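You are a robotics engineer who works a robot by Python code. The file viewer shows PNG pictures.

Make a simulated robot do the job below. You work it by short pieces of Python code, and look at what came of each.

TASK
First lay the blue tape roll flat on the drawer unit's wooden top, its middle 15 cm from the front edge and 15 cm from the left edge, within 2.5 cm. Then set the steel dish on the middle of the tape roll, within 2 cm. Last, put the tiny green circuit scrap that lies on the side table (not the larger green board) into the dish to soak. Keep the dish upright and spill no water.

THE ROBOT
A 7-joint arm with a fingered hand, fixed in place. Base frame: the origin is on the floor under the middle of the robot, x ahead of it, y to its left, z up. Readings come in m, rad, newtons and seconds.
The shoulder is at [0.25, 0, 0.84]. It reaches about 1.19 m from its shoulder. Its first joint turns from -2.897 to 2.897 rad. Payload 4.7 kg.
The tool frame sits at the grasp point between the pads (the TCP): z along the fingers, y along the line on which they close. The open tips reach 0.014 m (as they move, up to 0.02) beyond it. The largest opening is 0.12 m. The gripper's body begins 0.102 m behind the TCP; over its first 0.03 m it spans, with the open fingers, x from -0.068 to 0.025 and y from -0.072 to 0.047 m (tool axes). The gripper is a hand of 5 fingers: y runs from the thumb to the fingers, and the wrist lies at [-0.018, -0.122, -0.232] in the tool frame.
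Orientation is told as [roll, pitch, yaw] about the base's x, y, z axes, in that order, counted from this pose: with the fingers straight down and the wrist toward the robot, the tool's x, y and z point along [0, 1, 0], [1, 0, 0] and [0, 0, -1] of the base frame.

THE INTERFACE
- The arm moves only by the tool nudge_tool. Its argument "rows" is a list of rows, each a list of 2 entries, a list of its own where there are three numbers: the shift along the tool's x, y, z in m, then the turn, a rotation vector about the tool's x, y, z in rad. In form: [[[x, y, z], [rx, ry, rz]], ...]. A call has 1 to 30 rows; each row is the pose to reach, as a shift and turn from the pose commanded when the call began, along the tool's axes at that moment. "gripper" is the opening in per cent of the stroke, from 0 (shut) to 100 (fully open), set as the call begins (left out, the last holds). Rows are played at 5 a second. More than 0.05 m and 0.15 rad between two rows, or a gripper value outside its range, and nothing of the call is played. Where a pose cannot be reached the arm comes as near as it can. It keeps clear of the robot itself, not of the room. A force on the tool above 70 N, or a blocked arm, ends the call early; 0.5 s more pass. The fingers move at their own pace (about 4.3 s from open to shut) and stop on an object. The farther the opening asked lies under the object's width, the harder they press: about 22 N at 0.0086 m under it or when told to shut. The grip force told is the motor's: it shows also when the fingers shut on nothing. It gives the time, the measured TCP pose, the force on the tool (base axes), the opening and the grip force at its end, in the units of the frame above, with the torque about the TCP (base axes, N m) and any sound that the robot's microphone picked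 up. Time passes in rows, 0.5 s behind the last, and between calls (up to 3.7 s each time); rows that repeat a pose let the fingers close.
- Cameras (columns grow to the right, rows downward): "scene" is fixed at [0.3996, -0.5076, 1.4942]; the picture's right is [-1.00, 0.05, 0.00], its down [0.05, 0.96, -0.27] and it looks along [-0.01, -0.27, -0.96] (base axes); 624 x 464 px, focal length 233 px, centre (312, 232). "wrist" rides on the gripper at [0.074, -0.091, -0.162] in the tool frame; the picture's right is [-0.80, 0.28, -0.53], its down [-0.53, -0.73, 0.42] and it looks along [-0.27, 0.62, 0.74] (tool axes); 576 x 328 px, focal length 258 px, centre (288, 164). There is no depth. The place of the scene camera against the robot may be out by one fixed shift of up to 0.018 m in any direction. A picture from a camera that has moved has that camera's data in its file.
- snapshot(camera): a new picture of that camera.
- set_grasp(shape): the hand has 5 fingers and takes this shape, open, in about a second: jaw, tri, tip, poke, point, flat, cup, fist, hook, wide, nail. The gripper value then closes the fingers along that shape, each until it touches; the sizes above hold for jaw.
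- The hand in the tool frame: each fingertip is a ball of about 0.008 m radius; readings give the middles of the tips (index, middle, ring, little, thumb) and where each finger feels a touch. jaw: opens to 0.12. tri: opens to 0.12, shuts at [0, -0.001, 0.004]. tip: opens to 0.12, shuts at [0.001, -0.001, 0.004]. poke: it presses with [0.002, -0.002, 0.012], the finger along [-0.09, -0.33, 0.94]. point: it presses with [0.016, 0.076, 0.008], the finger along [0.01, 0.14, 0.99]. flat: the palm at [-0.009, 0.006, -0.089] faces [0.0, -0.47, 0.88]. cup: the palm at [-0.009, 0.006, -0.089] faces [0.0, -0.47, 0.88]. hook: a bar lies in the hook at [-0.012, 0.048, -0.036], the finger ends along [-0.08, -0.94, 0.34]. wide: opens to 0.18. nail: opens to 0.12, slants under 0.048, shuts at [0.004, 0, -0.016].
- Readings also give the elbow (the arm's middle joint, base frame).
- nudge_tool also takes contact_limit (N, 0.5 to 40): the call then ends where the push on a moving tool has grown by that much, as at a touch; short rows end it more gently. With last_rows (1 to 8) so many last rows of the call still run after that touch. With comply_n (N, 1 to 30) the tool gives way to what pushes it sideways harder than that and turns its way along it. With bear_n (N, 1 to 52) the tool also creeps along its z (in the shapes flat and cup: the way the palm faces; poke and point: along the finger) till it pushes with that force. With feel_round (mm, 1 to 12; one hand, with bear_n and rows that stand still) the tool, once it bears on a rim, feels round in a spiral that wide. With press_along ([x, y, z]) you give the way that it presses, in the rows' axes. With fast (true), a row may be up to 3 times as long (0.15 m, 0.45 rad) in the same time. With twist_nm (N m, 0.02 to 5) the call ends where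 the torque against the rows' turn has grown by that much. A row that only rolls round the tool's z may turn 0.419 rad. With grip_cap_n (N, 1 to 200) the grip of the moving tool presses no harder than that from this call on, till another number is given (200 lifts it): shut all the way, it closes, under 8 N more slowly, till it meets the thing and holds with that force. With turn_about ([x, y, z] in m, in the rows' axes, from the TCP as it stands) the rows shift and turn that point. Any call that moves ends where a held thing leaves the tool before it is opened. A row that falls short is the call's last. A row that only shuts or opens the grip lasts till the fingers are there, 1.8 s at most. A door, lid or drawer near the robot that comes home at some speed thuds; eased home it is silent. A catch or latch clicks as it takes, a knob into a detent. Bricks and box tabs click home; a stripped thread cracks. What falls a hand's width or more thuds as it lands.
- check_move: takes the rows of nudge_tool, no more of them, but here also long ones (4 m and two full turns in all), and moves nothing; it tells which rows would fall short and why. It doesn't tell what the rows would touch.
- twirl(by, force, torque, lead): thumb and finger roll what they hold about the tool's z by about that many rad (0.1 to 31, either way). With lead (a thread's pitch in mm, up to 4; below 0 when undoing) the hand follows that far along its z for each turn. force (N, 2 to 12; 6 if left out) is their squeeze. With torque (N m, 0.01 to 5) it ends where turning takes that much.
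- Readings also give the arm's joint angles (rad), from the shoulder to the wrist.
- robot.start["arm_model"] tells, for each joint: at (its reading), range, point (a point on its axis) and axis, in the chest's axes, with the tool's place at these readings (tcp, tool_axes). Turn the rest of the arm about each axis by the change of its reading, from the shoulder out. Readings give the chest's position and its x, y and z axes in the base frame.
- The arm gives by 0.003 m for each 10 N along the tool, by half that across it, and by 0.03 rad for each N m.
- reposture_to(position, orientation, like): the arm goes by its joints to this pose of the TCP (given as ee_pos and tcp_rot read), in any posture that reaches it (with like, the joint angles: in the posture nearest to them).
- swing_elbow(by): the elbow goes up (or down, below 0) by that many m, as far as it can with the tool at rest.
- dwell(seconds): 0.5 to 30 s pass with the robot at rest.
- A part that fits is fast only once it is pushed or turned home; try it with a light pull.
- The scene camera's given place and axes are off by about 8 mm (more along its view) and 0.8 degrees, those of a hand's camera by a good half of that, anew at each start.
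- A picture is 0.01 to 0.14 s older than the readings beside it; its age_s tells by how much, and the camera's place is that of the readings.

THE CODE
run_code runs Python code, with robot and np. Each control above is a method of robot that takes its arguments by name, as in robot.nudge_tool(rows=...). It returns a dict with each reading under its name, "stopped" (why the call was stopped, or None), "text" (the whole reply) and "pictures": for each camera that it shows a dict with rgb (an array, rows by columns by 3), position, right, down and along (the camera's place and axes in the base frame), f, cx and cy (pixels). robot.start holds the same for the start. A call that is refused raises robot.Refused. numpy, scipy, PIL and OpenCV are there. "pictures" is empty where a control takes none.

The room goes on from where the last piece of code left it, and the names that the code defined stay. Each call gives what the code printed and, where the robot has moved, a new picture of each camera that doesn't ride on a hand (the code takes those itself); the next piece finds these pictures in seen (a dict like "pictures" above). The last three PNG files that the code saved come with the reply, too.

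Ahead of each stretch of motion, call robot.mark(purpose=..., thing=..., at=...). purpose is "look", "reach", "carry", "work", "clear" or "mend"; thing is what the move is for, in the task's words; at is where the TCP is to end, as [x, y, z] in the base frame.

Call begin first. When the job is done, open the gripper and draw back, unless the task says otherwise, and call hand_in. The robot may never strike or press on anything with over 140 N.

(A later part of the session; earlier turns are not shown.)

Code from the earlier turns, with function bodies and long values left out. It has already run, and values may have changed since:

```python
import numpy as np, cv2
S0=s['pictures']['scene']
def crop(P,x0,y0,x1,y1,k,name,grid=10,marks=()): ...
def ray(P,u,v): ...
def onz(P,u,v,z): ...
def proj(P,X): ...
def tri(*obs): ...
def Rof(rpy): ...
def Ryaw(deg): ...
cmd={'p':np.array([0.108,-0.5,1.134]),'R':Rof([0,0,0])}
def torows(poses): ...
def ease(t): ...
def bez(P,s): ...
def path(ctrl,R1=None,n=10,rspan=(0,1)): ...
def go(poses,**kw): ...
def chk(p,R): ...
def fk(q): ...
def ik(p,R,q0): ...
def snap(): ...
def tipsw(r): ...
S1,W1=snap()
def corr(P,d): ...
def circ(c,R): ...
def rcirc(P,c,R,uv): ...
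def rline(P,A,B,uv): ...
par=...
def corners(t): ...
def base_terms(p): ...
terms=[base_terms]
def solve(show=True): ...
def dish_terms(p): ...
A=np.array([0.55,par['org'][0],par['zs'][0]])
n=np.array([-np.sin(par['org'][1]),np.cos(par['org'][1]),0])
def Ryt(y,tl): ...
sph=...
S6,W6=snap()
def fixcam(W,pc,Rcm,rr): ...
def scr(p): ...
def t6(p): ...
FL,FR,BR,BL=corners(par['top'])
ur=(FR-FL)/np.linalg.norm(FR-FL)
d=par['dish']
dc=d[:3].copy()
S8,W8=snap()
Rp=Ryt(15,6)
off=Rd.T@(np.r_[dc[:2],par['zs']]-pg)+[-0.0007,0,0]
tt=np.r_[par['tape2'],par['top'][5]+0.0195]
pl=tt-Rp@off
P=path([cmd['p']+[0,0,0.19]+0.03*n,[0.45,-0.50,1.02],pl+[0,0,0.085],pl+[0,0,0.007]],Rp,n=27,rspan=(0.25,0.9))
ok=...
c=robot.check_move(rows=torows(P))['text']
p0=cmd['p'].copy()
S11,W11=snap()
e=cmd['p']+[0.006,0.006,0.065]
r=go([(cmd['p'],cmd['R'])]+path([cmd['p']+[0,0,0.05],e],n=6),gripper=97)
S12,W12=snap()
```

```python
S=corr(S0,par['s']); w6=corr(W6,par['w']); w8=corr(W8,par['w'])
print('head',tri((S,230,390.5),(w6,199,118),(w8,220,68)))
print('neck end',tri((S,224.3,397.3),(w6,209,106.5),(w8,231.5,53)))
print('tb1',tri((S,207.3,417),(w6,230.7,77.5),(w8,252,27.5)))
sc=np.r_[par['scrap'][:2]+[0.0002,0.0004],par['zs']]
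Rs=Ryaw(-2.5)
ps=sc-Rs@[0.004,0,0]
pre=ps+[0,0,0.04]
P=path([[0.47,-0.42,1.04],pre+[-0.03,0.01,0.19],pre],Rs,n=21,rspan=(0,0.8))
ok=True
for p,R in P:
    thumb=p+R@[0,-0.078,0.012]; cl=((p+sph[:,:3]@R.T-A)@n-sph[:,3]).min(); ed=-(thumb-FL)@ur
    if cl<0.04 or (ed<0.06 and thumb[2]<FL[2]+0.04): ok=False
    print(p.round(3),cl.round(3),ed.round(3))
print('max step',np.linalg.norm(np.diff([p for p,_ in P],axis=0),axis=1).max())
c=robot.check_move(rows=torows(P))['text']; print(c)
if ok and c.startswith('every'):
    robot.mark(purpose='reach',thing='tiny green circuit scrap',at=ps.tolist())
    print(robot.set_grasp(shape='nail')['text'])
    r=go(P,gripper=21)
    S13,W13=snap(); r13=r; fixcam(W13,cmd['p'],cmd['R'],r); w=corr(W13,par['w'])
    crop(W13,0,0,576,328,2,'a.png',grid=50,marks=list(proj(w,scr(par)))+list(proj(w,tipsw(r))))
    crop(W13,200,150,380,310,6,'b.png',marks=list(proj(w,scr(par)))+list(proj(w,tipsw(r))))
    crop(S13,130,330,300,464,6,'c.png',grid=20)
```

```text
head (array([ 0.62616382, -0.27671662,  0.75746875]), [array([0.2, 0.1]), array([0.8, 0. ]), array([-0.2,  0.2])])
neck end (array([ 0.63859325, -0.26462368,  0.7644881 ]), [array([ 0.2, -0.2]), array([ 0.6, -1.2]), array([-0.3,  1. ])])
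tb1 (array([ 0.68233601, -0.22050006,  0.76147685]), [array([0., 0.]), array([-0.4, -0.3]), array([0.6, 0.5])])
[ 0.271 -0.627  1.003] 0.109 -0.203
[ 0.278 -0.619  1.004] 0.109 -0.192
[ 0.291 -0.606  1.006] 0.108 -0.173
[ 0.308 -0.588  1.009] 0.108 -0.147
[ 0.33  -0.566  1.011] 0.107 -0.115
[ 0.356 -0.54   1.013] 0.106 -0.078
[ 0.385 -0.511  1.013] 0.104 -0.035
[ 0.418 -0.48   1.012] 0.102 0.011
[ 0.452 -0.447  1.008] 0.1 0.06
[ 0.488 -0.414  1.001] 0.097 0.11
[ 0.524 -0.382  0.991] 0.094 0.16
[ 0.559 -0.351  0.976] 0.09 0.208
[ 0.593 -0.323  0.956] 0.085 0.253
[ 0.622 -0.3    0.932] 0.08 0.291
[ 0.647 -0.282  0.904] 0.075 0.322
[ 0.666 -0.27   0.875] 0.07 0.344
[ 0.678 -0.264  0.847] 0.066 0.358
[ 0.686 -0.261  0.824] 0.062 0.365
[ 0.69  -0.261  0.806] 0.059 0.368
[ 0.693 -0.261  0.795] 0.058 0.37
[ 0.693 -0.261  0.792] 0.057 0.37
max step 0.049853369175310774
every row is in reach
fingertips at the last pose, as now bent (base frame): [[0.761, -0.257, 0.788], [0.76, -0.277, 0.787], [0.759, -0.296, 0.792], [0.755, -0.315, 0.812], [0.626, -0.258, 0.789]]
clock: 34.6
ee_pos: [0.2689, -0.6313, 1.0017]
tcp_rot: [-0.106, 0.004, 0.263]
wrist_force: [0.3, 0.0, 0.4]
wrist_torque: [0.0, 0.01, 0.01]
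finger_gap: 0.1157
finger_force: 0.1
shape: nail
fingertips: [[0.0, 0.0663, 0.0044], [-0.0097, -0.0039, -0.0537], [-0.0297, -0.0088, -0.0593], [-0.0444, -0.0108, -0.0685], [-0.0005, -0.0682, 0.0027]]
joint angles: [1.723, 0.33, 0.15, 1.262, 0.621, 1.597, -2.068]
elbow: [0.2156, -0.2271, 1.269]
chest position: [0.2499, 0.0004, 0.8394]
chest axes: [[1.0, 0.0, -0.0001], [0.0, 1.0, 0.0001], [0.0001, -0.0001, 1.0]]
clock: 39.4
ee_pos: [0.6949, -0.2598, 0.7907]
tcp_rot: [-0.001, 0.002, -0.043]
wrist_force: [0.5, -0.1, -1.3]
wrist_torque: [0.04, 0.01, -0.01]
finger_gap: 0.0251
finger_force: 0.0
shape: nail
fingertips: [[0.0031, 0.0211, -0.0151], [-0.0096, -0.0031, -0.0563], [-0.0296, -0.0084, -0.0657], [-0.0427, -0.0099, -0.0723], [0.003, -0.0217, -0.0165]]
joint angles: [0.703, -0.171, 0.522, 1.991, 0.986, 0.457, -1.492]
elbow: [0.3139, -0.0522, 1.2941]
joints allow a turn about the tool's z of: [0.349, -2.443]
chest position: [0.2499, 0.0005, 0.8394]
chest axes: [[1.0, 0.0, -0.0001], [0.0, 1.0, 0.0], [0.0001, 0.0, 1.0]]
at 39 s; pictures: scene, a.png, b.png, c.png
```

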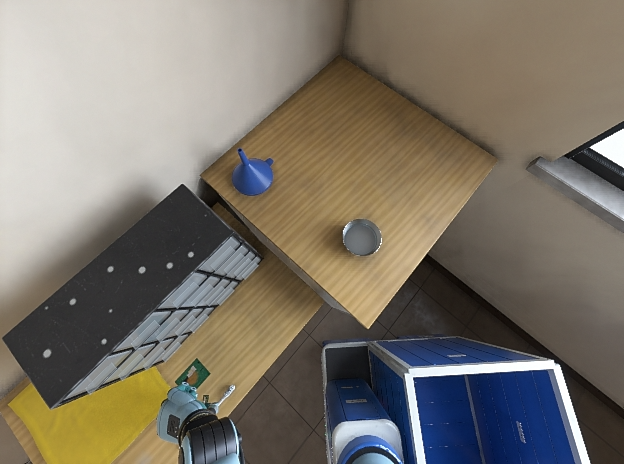

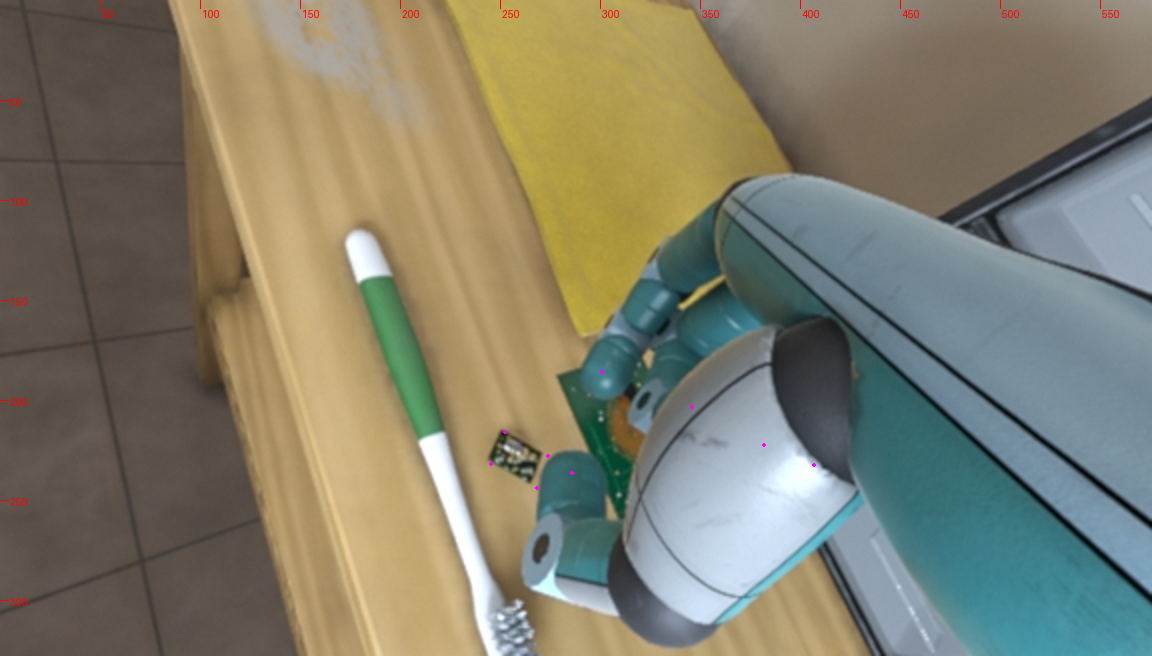

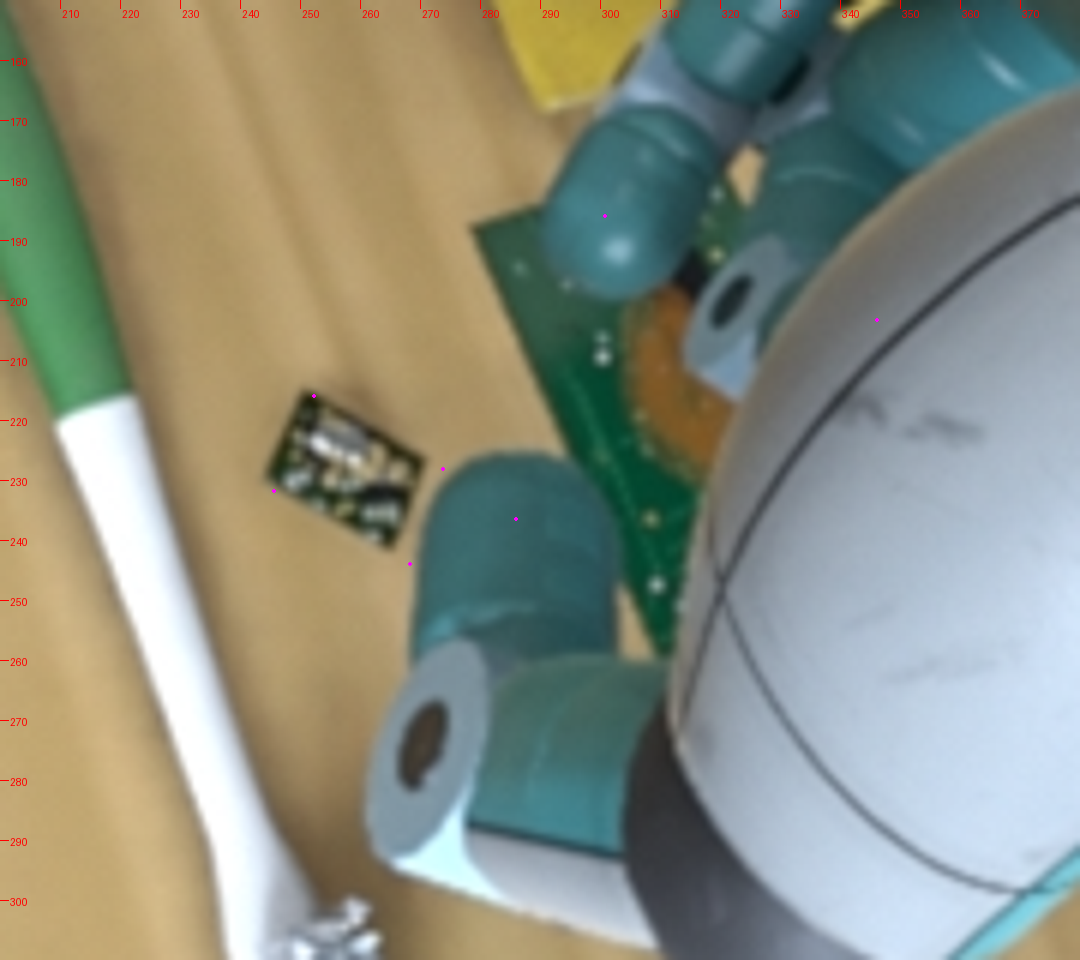

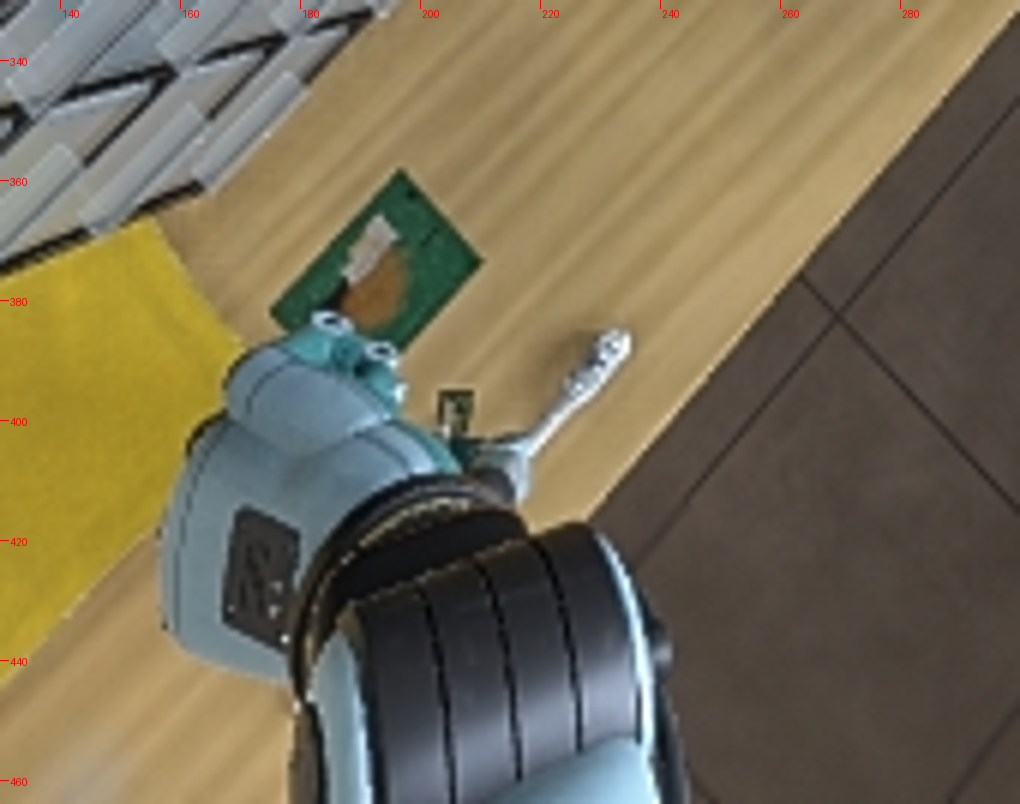

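```python
def t13(p):
    w=corr(W13,p['w']); w8=corr(W8,p['w']); o={}; zb=p['zs']+0.0015
    o['s13']=(proj(w,scr(p))-[(271.3,226.2),(265.7,241.8),(243.9,229.2),(250.6,214.2)]).ravel()/0.6
    o['s8']=(proj(w8,scr(p))-[(275.4,72.8),(264.5,70.5),(258.5,53),(269,56)]).ravel()/0.7
    o['p13']=np.r_[proj(w,np.r_[p['C'],zb])-(278.4,187.8),proj(w8,np.r_[p['C'],zb])-(298.2,72),proj(w8,np.r_[p['B'],zb])-(279.6,112.3)]/0.6
    return o
terms.append(t13); solve(False); print(t13(par))
w=corr(W13,par['w']); w8=corr(W8,par['w']); S=corr(S0,par['s']); w6=corr(W6,par['w'])
for z in (0.750,0.7526,0.755): print(z,np.mean([onz(w,*uv,z) for uv in [(271.3,226.2),(265.7,241.8),(243.9,229.2),(250.6,214.2)]],0).round(4))
def intool(uv,x):
    o,dd=ray(w,*uv); o=W13['R'].T@(o-W13['tcp']); dd=W13['R'].T@dd; return o+dd*(x-o[0])/dd[0]
for x in (0.010,0.013,0.016): print('thumb joint disc',intool((270.5,274),x).round(4),intool((261,287),x).round(4),intool((276,256.5),x).round(4))
# toothbrush axis by planes
def plane(P,a,b):
    o,d1=ray(P,*a); _,d2=ray(P,*b); nn=np.cross(d1,d2); return o,nn/np.linalg.norm(nn)
o,nn=plane(S,(208.3,416),(222,400.2))
for uv,wd in (((216,218),14),((224,245),13),((232,268),12.5),((240,288),12)):
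    oo,dd=ray(w,*uv); print(uv,[onz(w,*uv,z).round(4) for z in (0.756,0.760,0.764)], 'dia',round(wd/258*((onz(w,*uv,0.76)-oo)@w['along']),4))
for uv in ((250,31),(241,42),(233,51)): print(uv,[onz(w8,*uv,z).round(4) for z in (0.756,0.760,0.764)])
for uv in ((208.3,416),(215,408),(222,400.2)): print(uv,[onz(S,*uv,z).round(4) for z in (0.756,0.760,0.764)])
crop(W13,235,205,280,250,20,'a.png',grid=5,marks=list(proj(w,scr(par))))
crop(S13,330,205,395,270,14,'b.png',marks=list(proj(S,circ(np.r_[par['tape2'],0.9455],d[3])[::15])))
```

```text
s [ 0.0085  0.0076  0.0041  0.0119 -0.0008  0.0016] +- [0.0028 0.0017 0.0012 0.0029 0.0046 0.0013]
w [ 0.0014  0.001   0.0024  0.0023 -0.0019  0.0013] +- [0.0006 0.0005 0.0009 0.0013 0.0015 0.0013]
top [ 0.2639 -0.4286 -0.7867  0.6109  0.6068  0.8954] +- [0.0008 0.0008 0.0021 0.0038 0.0024 0.0012]
tape [ 0.3015 -0.7577  0.0315  0.0207  0.0171  0.0205] +- [0.0006 0.0006 0.0003 0.0002 0.0003 0.0009]
zs [0.7498] +- [0.0008]
fun [ 0.5423 -0.8432  1.0208] +- [0.0018 0.0013 0.0013]
A [ 0.728 -0.361] +- [0.001  0.0007]
B [ 0.6853 -0.3185] +- [0.0008 0.0006]
C [ 0.7414 -0.2623] +- [0.0006 0.0006]
D [ 0.783  -0.3031] +- [0.0019 0.0015]
tb1 [ 0.6857 -0.2181  0.7572] +- [0.0025 0.002  0.0035]
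tb2 [ 0.7355 -0.1686  0.7568] +- [0.0027 0.0021 0.0034]
dish [ 0.63   -0.4248  0.7804  0.0476  0.0404] +- [0.0009 0.0004 0.0011 0.0002 0.0009]
org [-0.6266  0.7861] +- [0.0031 0.0112]
scrap [ 0.6952 -0.256  -0.0483  0.0151  0.0224] +- [0.0004 0.0004 0.0154 0.0004 0.0004]
tape2 [ 0.2633 -0.6402] +- [0.0007 0.0007]
wat [0.0405 0.7607 0.0425] +- [0.0006 0.0022 0.0008]
{'s13': array([ 0.5262153 ,  0.19825906,  0.3662795 ,  0.0355164 , -0.39534901,  0.52529858, -0.27050507, -0.12746486]), 's8': array([-0.29548084,  0.19038734,  0.00562937,  0.46300854,  0.14197954,  0.88251582,  0.44616151,  0.40498746]), 'p13': array([ 0.59957608, -0.15823424, -0.29499238,  0.95764753,  0.14624612,  0.59599482])}
0.75 [ 0.6956 -0.2562  0.75  ]
0.7526 [ 0.6945 -0.2553  0.7526]
0.755 [ 0.6934 -0.2544  0.755 ]
thumb joint disc [ 0.01   -0.0482 -0.0249] [ 0.01   -0.0547 -0.0181] [ 0.01   -0.0381 -0.0247]
thumb joint disc [ 0.013  -0.0502 -0.0315] [ 0.013  -0.0564 -0.025 ] [ 0.013  -0.0406 -0.0313]
thumb joint disc [ 0.016  -0.0522 -0.0381] [ 0.016  -0.0581 -0.032 ] [ 0.016  -0.0431 -0.0379]
(216, 218) [array([ 0.6846, -0.2186,  0.756 ]), array([ 0.683 , -0.2179,  0.76  ]), array([ 0.6814, -0.2172,  0.764 ])] dia 0.0107
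(224, 245) [array([ 0.6684, -0.2328,  0.756 ]), array([ 0.6672, -0.2318,  0.76  ]), array([ 0.6659, -0.2308,  0.764 ])] dia 0.0097
(232, 268) [array([ 0.6557, -0.2451,  0.756 ]), array([ 0.6547, -0.2439,  0.76  ]), array([ 0.6537, -0.2427,  0.764 ])] dia 0.0091
(240, 288) [array([ 0.6453, -0.2562,  0.756 ]), array([ 0.6446, -0.2548,  0.76  ]), array([ 0.6438, -0.2533,  0.764 ])] dia 0.0086
(250, 31) [array([ 0.6828, -0.2202,  0.756 ]), array([ 0.6786, -0.2249,  0.76  ]), array([ 0.6743, -0.2296,  0.764 ])]
(241, 42) [array([ 0.6642, -0.239 ,  0.756 ]), array([ 0.6604, -0.2432,  0.76  ]), array([ 0.6566, -0.2475,  0.764 ])]
(233, 51) [array([ 0.6498, -0.2529,  0.756 ]), array([ 0.6463, -0.2569,  0.76  ]), array([ 0.6428, -0.2608,  0.764 ])]
(208.3, 416) [array([ 0.6833, -0.22  ,  0.756 ]), array([ 0.6817, -0.2215,  0.76  ]), array([ 0.6801, -0.223 ,  0.764 ])]
(215, 408) [array([ 0.6666, -0.2373,  0.756 ]), array([ 0.6651, -0.2387,  0.76  ]), array([ 0.6636, -0.2401,  0.764 ])]
(222, 400.2) [array([ 0.6489, -0.2543,  0.756 ]), array([ 0.6475, -0.2557,  0.76  ]), array([ 0.6461, -0.257 ,  0.764 ])]
at 39 s; pictures: a.png, b.png
```

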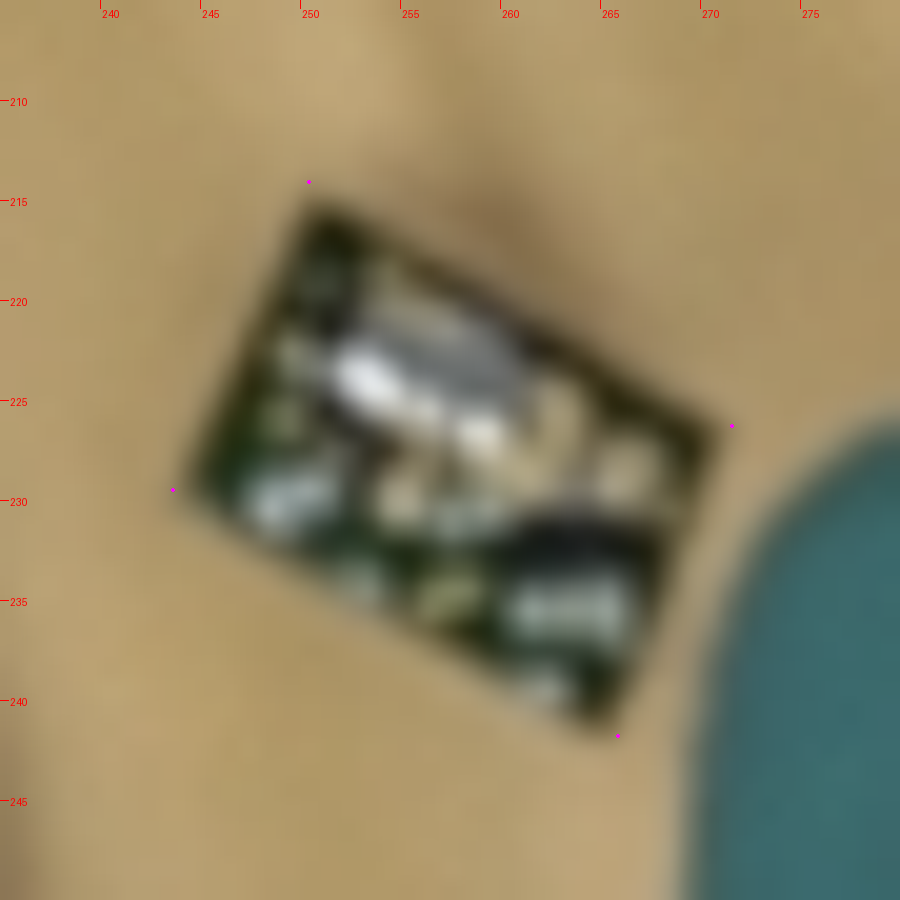

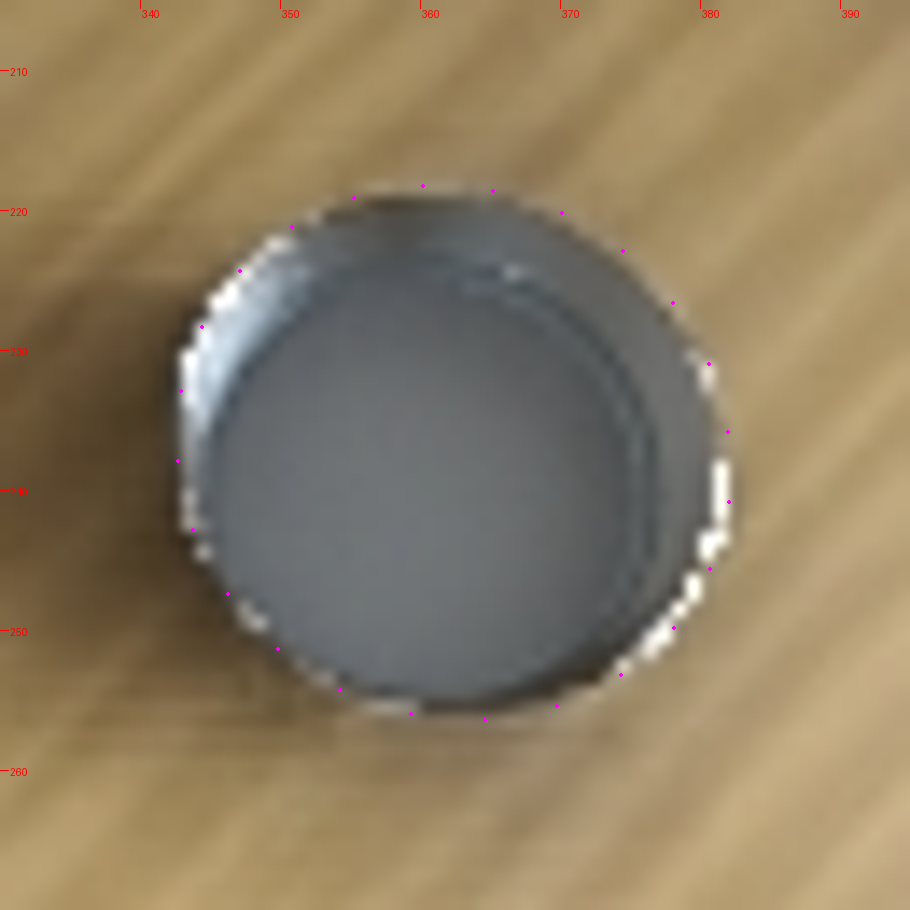

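```python
def avg(cam,k=8): return np.mean([robot.snapshot(camera=cam)['pictures'][cam]['rgb'].astype(float) for _ in range(k)],0).round().astype(np.uint8)
W13['rgb']=avg('wrist'); S13['rgb']=avg('scene')
crop(W13,250,215,320,315,12,'a.png',grid=5)
crop(W1,230,258,300,328,12,'b.png',grid=5)
Rr,pp=W13['R'],W13['tcp']
crop(S13,185,380,235,425,22,'c.png',grid=5,marks=list(proj(S,tipsw(r13)[[0,4]]))+[proj(S,pp+Rr@np.array(v)) for v in ((0.003,-0.049,-0.031),(-0.0014,-0.045,-0.019))])
print([proj(S,pp+Rr@np.array(v)) for v in ((0.003,-0.049,-0.031),(-0.0014,-0.045,-0.019))])
X,ee=tri((S,369.3,185.7),(corr(W1,par['w']),260.7,297)); print(W1['R'].T@(X-W1['tcp']),ee)
```

```text
[array([213.5337345, 410.834368 ]), array([214.07958187, 406.56620064])]
[ 0.01047149 -0.06043426 -0.02372289] [array([0. , 0.1]), array([0.5, 0.1])]
at 39 s; pictures: a.png, b.png, c.png
```

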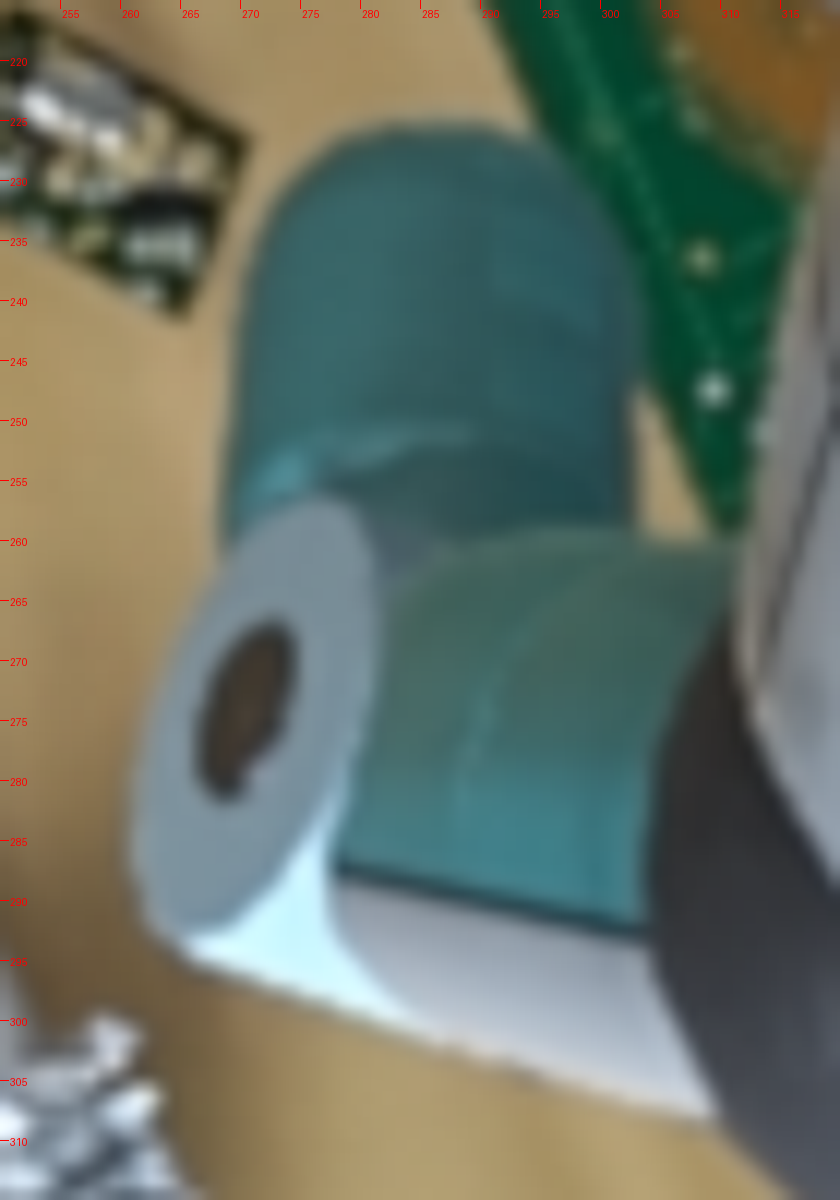

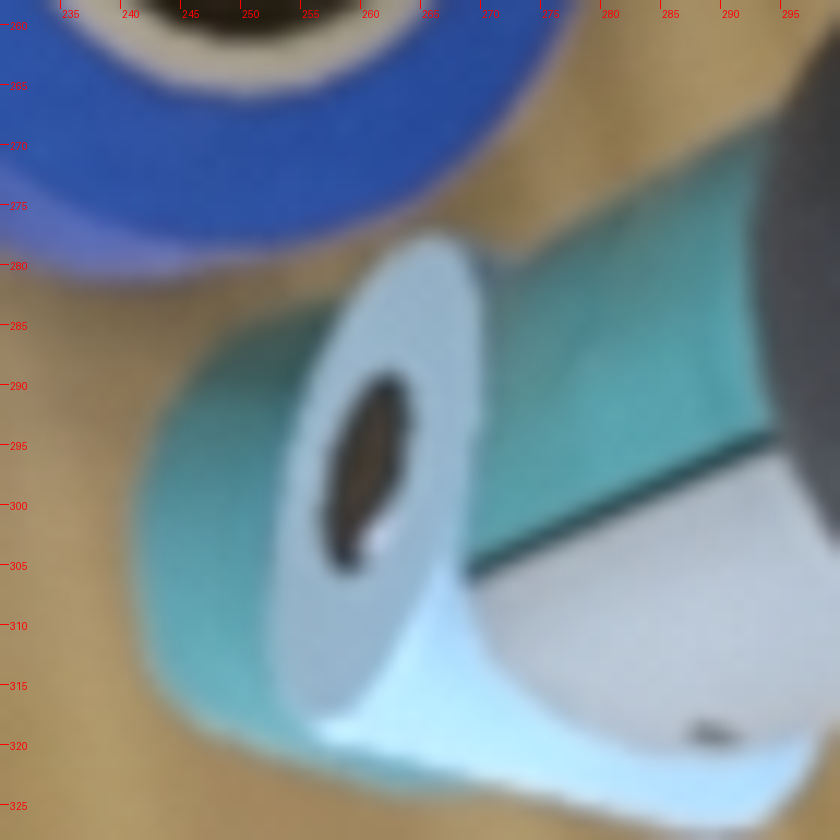

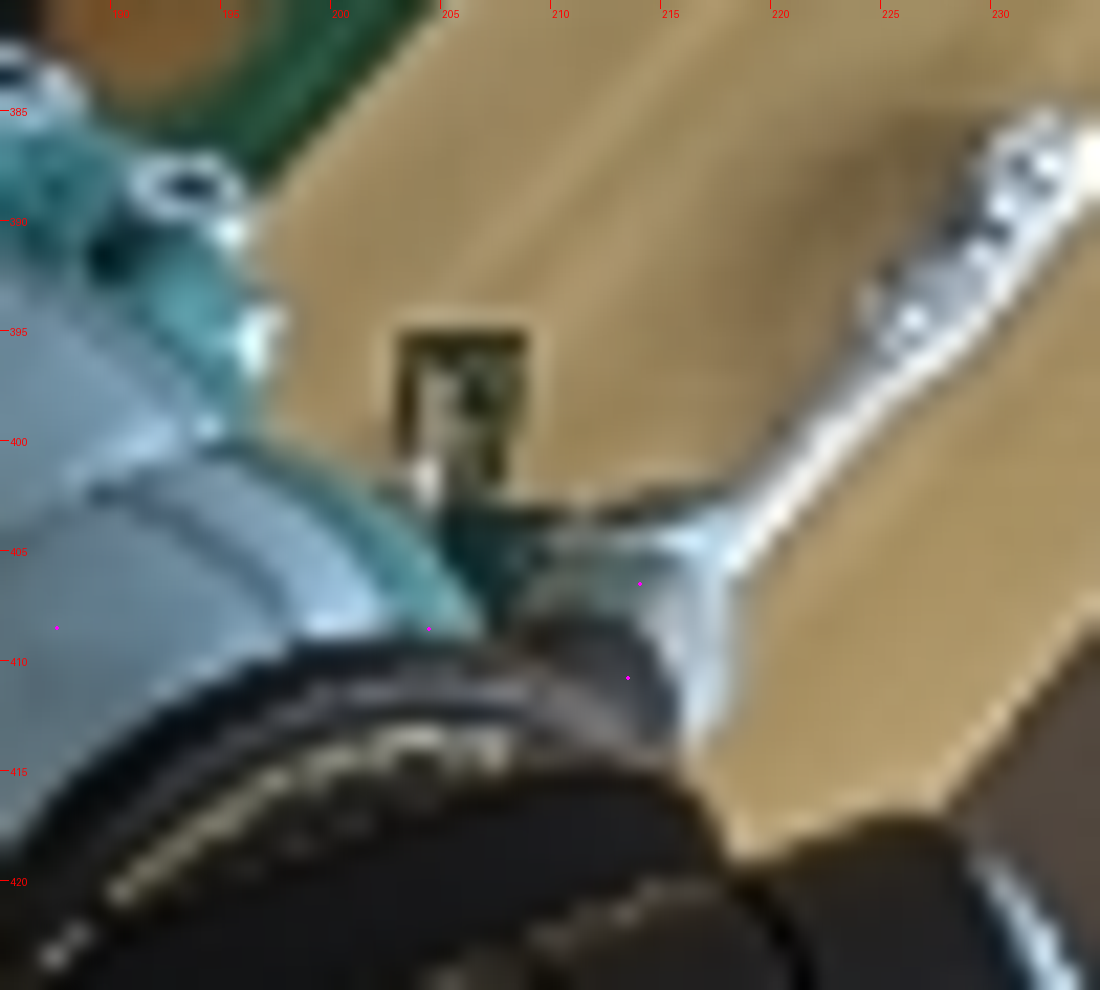

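```python
for x in (0.002,0.004,0.006): print('index DIP',intool((314,165),x).round(4))
def edges(P,rows,u0,u1):
    im=P['rgb'].astype(float); out=[]
    for v in rows:
        s=im[v,u0:u1,2]; lo=np.percentile(s,15); hi=s.max(); t=lo+0.42*(hi-lo); k=s.argmax(); a=k; b=k
        while a>0 and s[a]>t:a-=1
        while b<len(s)-1 and s[b]>t:b+=1
        out.append((v+.5,u0+.5+a+(t-s[a])/(s[a+1]-s[a]),u0+.5+b-(t-s[b])/(s[b-1]-s[b])))
    return out
al=np.array([1,1,0])/2**.5; pe=np.array([1,-1,0])/2**.5
sc=np.r_[par['scrap'][:2],par['zs']]
for nm,P,Q,rows,u0,u1 in (('W13',W13,w,range(225,300,10),200,256),('W8',W8,w8,range(34,52,4),220,262)):
    for v,a,b in edges(P,rows,u0,u1):
        Xa,Xb=onz(Q,a,v,0.755)-sc,onz(Q,b,v,0.755)-sc; dd=ray(Q,(a+b)/2,v)[1]
        print(nm,v,'along',round((Xa+Xb)@al/2,4),'perp',round(Xa@pe,4),round(Xb@pe,4),'mid',round((Xa+Xb)@pe/2,4),'slope',round(dd@pe/dd[2],2))
crop(W13,215,265,290,328,14,'a.png',grid=5)
crop(W8,200,35,255,90,18,'b.png',grid=5)
crop(W13,275,115,365,215,10,'c.png',grid=5)
```

```text
index DIP [ 0.002   0.0408 -0.0222]
index DIP [ 0.004   0.0371 -0.0262]
index DIP [ 0.006   0.0334 -0.0302]
W13 225.5 along 0.0131 perp -0.0395 -0.0289 mid -0.0342 slope -0.4
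W13 235.5 along 0.005 perp -0.039 -0.0297 mid -0.0344 slope -0.4
W13 245.5 along -0.003 perp -0.0388 -0.0303 mid -0.0346 slope -0.4
W13 255.5 along -0.0108 perp -0.0388 -0.0306 mid -0.0347 slope -0.39
W13 265.5 along -0.0185 perp -0.0389 -0.031 mid -0.035 slope -0.39
W13 275.5 along -0.026 perp -0.0389 -0.0312 mid -0.0351 slope -0.39
W13 285.5 along -0.0335 perp -0.039 -0.0311 mid -0.0351 slope -0.39
W13 295.5 along -0.0407 perp -0.0395 -0.0313 mid -0.0354 slope -0.39
W8 34.5 along 0.0104 perp -0.0381 -0.0289 mid -0.0335 slope 0.08
W8 38.5 along 0.0005 perp -0.0379 -0.0292 mid -0.0336 slope 0.08
W8 42.5 along -0.0093 perp -0.0378 -0.0299 mid -0.0338 slope 0.08
W8 46.5 along -0.0181 perp -0.0376 -0.03 mid -0.0338 slope 0.08
W8 50.5 along -0.0272 perp -0.0379 -0.0303 mid -0.0341 slope 0.08
at 39 s; pictures: a.png, b.png, c.png
```

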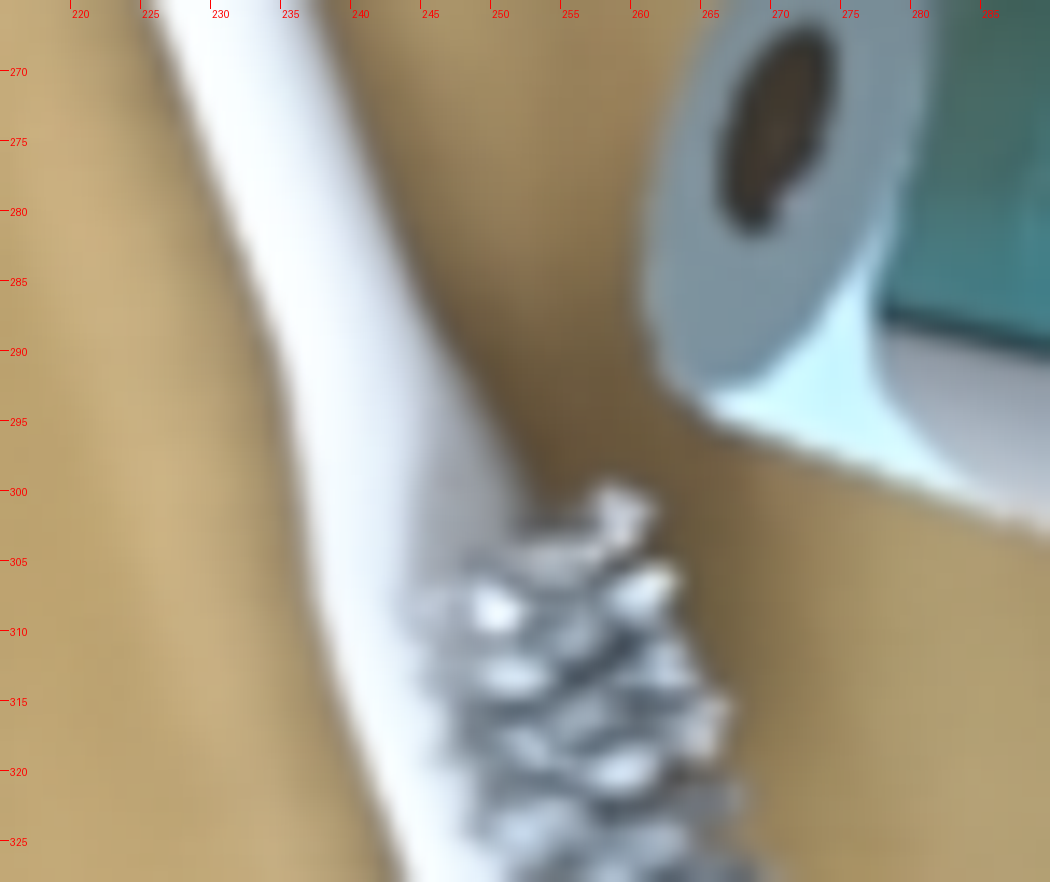

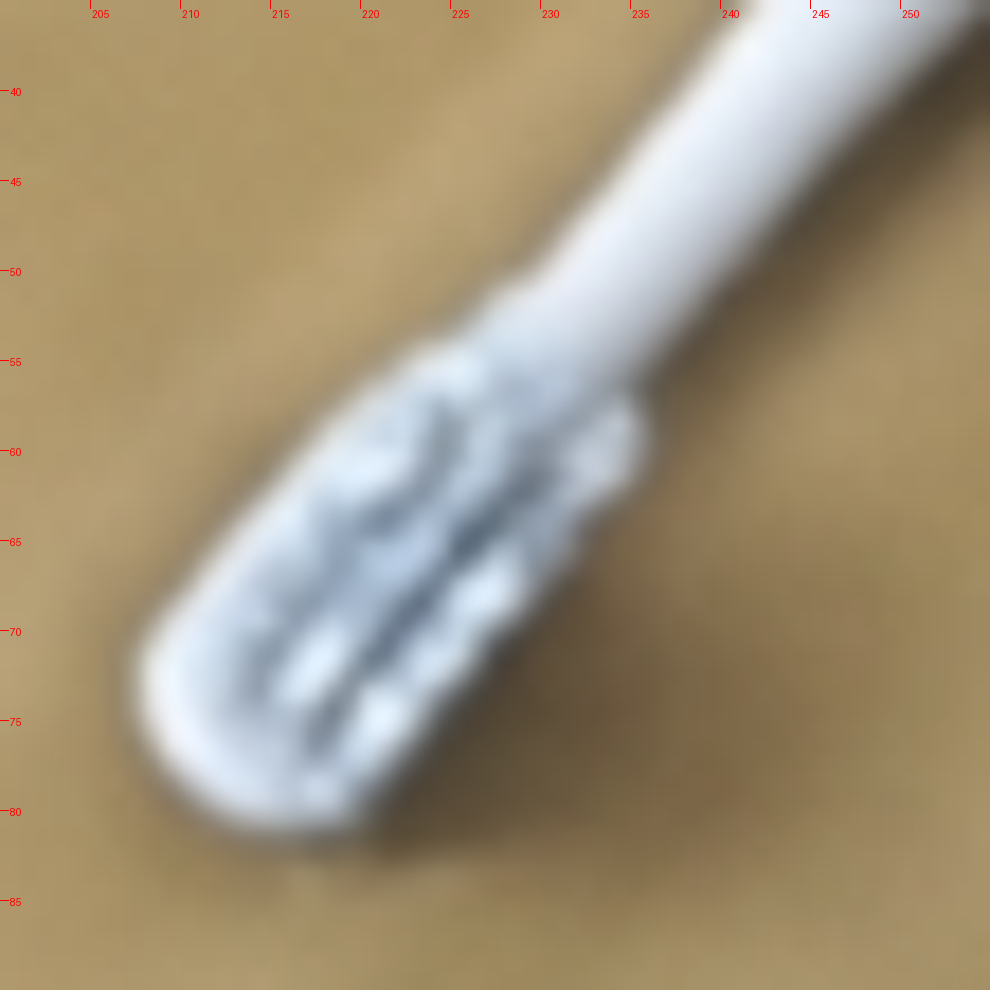

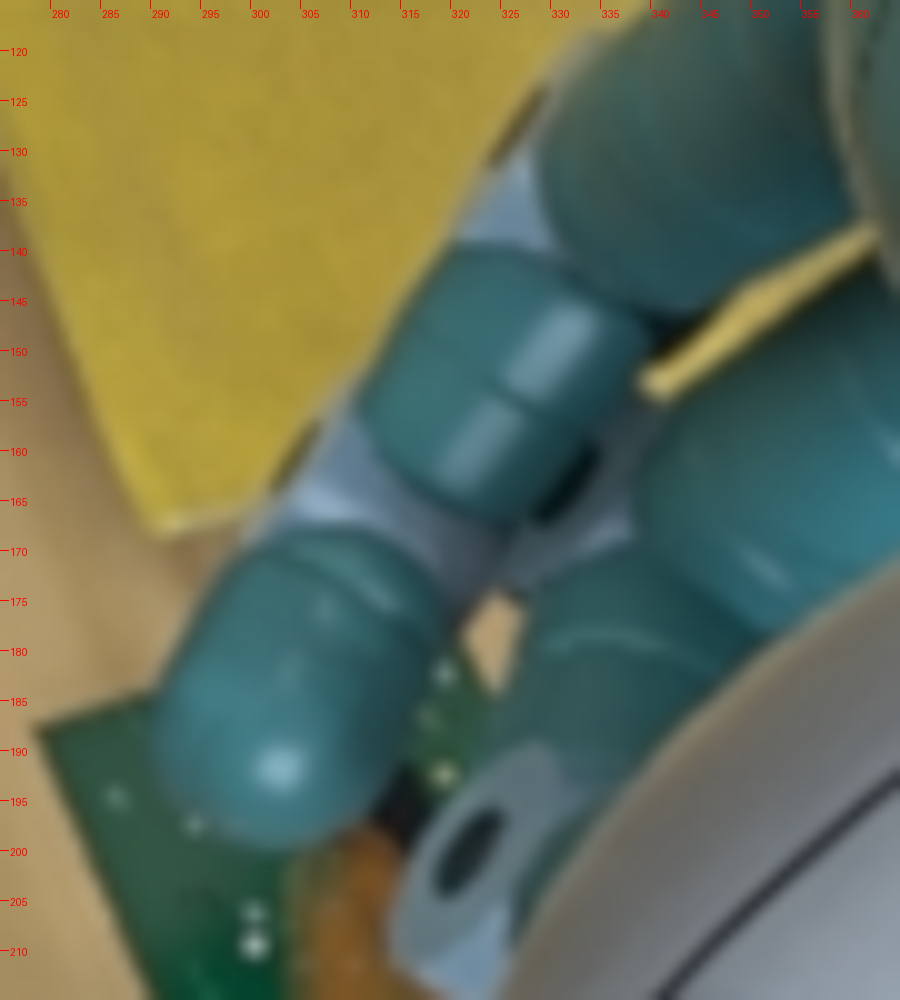

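```python
for a,b in (((259.5,301),(234.5,58.5)),((265.5,316.5),(227.5,68))):
    X,ee=tri((w,*a),(w8,*b)); X=X-sc; print('tuft',round(X@al,4),round(X@pe,4),round(X[2],4),ee)
def chain(pts,k=14):
    pts=np.array(pts); return np.concatenate([np.linspace(a,b,k) for a,b in zip(pts[:-1],pts[1:])])
neck=chain([(-0.042,-0.0342,0.0045,.0042),(0,-0.0338,0.005,.0044),(0.02,-0.0335,0.0055,.0055),(0.05,-0.033,0.0065,.0065)])
head=np.r_[chain([(-0.049,-0.034,0.0055,.006),(-0.075,-0.034,0.0055,.006)]),chain([(-0.052,-0.029,0.009,.005),(-0.072,-0.029,0.009,.005)])]
tow=lambda c:sc+np.outer(c[:,0],al)+np.outer(c[:,1],pe)+np.outer(c[:,2],[0,0,1])
ths=chain([(0.003,-0.0217,-0.0165,.0092),(-0.001,-0.047,-0.025,.0105),(-0.003,-0.056,-0.06,.0105)])
sy=par['scrap'][2]; ex=np.array([np.cos(sy),np.sin(sy),0]); ey=np.array([-ex[1],ex[0],0])
for yaw in (-2.5,5,10,15,20):
    R=Ryaw(yaw); s=''
    for dl in (0,0.002,0.004):
        for dx in (0,0.002):
            p=sc-ey*dl+R[:,1]*dx-R@[0.003,0,-0.0073]; T=p+ths[:,:3]@R.T
            cl=[(np.linalg.norm(T[:,None]-tow(c)[None],axis=2)-ths[:,3:4]-c[None,:,3]).min()*1000 for c in (neck,head)]
            s+=' | dl%d dx%d: %4.1f %4.1f'%(dl*1000,dx*1000,*cl)
    print('%5.1f'%yaw,s)
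```

```text
tuft -0.0485 -0.0285 0.015 [array([-0.,  0.]), array([0., 0.])]
tuft -0.0604 -0.0277 0.0115 [array([-0.8,  0.9]), array([0.9, 0.2])]
 -2.5  | dl0 dx0: -1.9  2.4 | dl0 dx2: -1.3  3.7 | dl2 dx0: -1.3  1.5 | dl2 dx2: -0.7  2.8 | dl4 dx0: -0.7  0.8 | dl4 dx2: -0.1  2.2
  5.0  | dl0 dx0:  0.2  0.6 | dl0 dx2:  0.9  2.1 | dl2 dx0:  0.9 -0.4 | dl2 dx2:  1.6  1.2 | dl4 dx0:  1.7 -1.2 | dl4 dx2:  2.5  0.4
 10.0  | dl0 dx0:  2.2 -0.3 | dl0 dx2:  2.9  1.3 | dl2 dx0:  3.0 -0.8 | dl2 dx2:  3.9  0.8 | dl4 dx0:  4.1 -1.1 | dl4 dx2:  4.8  0.5
 15.0  | dl0 dx0:  4.7  0.1 | dl0 dx2:  5.4  1.7 | dl2 dx0:  5.8  0.1 | dl2 dx2:  6.4  1.7 | dl4 dx0:  7.0  0.4 | dl4 dx2:  7.6  1.8
 20.0  | dl0 dx0:  7.7  1.8 | dl0 dx2:  8.3  3.3 | dl2 dx0:  9.0  2.2 | dl2 dx2:  9.5  3.6 | dl4 dx0: 10.3  2.9 | dl4 dx2: 10.8  4.1
at 39 s; pictures: none, as the robot has not moved
```

```python
Rs=Ryaw(10)
ps=sc-ey*0.0005+Rs[:,1]*0.0015-Rs@[0.0033,-0.0003,-0.0073]; print(ps)
robot.mark(purpose='reach',thing='tiny green circuit scrap',at=ps.tolist())
r=go(path([ps+[0,0,0.03],ps+[0,0,0.0055]],Rs,n=8,rspan=(0,0.7)))
S14,W14=snap(); r14=r; fixcam(W14,cmd['p'],cmd['R'],r); W14['rgb']=avg('wrist',5); w14=corr(W14,par['w'])
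crop(W14,210,150,360,310,7,'a.png',marks=list(proj(w14,scr(par)))+list(proj(w14,tipsw(r)[[0,4]])))
crop(S14,175,365,245,430,14,'b.png',grid=5)
```

```text
[ 0.69750486 -0.2594316   0.74248867]
clock: 41.3
ee_pos: [0.6974, -0.2591, 0.7483]
tcp_rot: [-0.004, 0.006, 0.172]
wrist_force: [-0.3, 0.9, -0.9]
wrist_torque: [0.0, 0.01, 0.02]
finger_gap: 0.0251
finger_force: 0.0
shape: nail
fingertips: [[0.0031, 0.0211, -0.0151], [-0.0096, -0.0031, -0.0563], [-0.0296, -0.0084, -0.0657], [-0.0427, -0.0099, -0.0723], [0.003, -0.0217, -0.0165]]
joint angles: [0.73, -0.126, 0.635, 1.901, 1.066, 0.562, -1.785]
elbow: [0.3434, -0.0825, 1.2742]
joints allow a turn about the tool's z of: [3.142, -2.269]
chest position: [0.2499, 0.0004, 0.8394]
chest axes: [[1.0, 0.0, -0.0001], [0.0, 1.0, 0.0], [0.0001, 0.0, 1.0]]
at 41 s; pictures: scene, a.png, b.png
```

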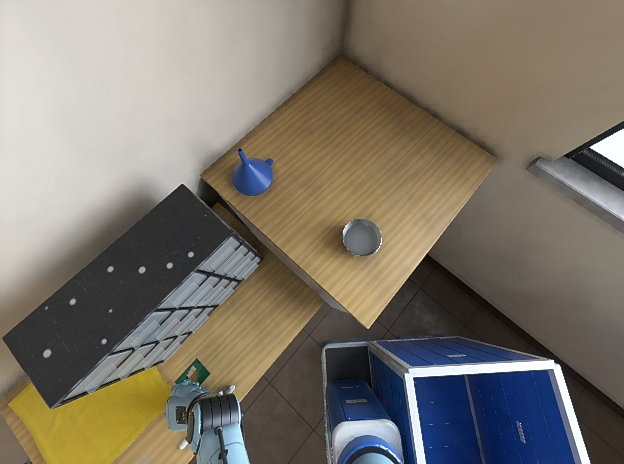

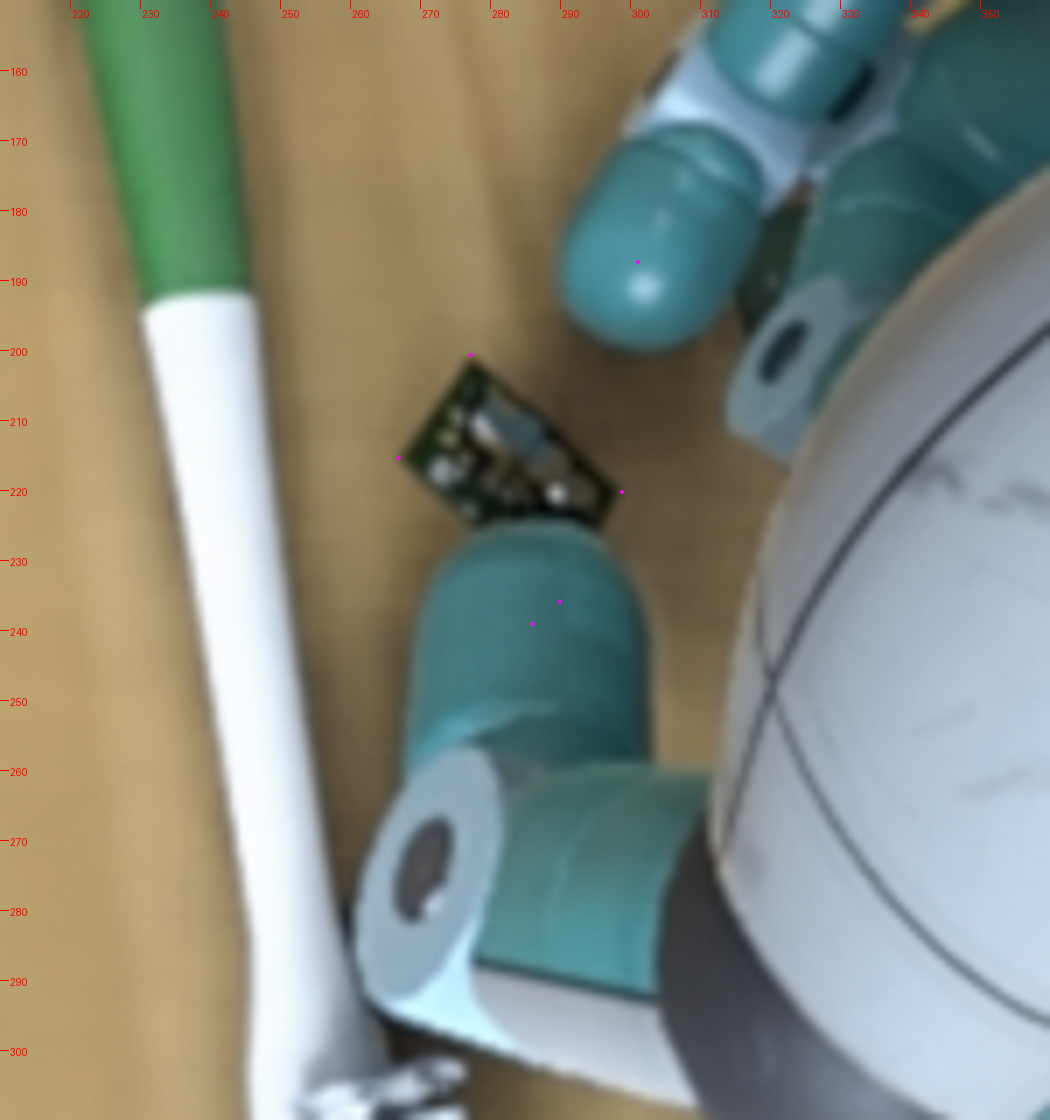

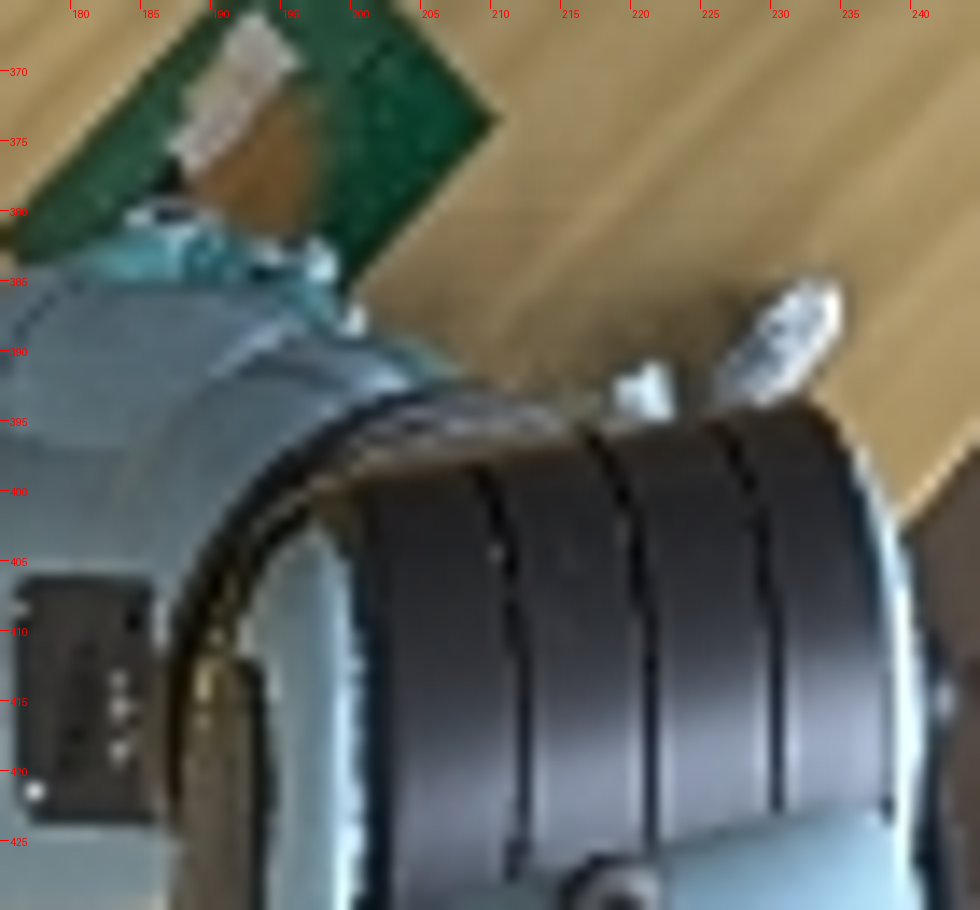

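```python
pxy=cmd['p'][:2].copy()
r=go([(cmd['p'],cmd['R'])]*5,bear_n=3); cmd['p'][:2]=pxy
S15,W15=snap(); r15=r; fixcam(W15,cmd['p'],cmd['R'],r); w15=corr(W15,par['w'])
crop(W15,210,150,360,328,6,'a.png',marks=list(proj(w15,scr(par)))+list(proj(w15,tipsw(r)[[0,4]])))
```

```text
clock: 42.6
ee_pos: [0.6995, -0.2605, 0.7428]
tcp_rot: [-0.004, 0.004, 0.172]
wrist_force: [0.7, 0.0, 2.5]
mean force: [0.18, 0.04, 0.32]
wrist_torque: [0.04, -0.07, 0.0]
finger_gap: 0.0254
finger_force: 0.0
shape: nail
fingertips: [[0.0031, 0.0211, -0.0151], [-0.0096, -0.0031, -0.0563], [-0.0296, -0.0084, -0.0657], [-0.0427, -0.0099, -0.0723], [0.003, -0.0217, -0.0165]]
touch: [[0.0077, 0.0156, -0.0067], -, -, -, -]
joint angles: [0.731, -0.126, 0.648, 1.897, 1.082, 0.559, -1.801]
elbow: [0.3443, -0.0846, 1.2731]
joints allow a turn about the tool's z of: [3.142, -2.269]
chest position: [0.2498, 0.0005, 0.8394]
chest axes: [[1.0, 0.0, 0.0], [0.0, 1.0, 0.0], [0.0, 0.0, 1.0]]
at 43 s; pictures: scene, a.png
```

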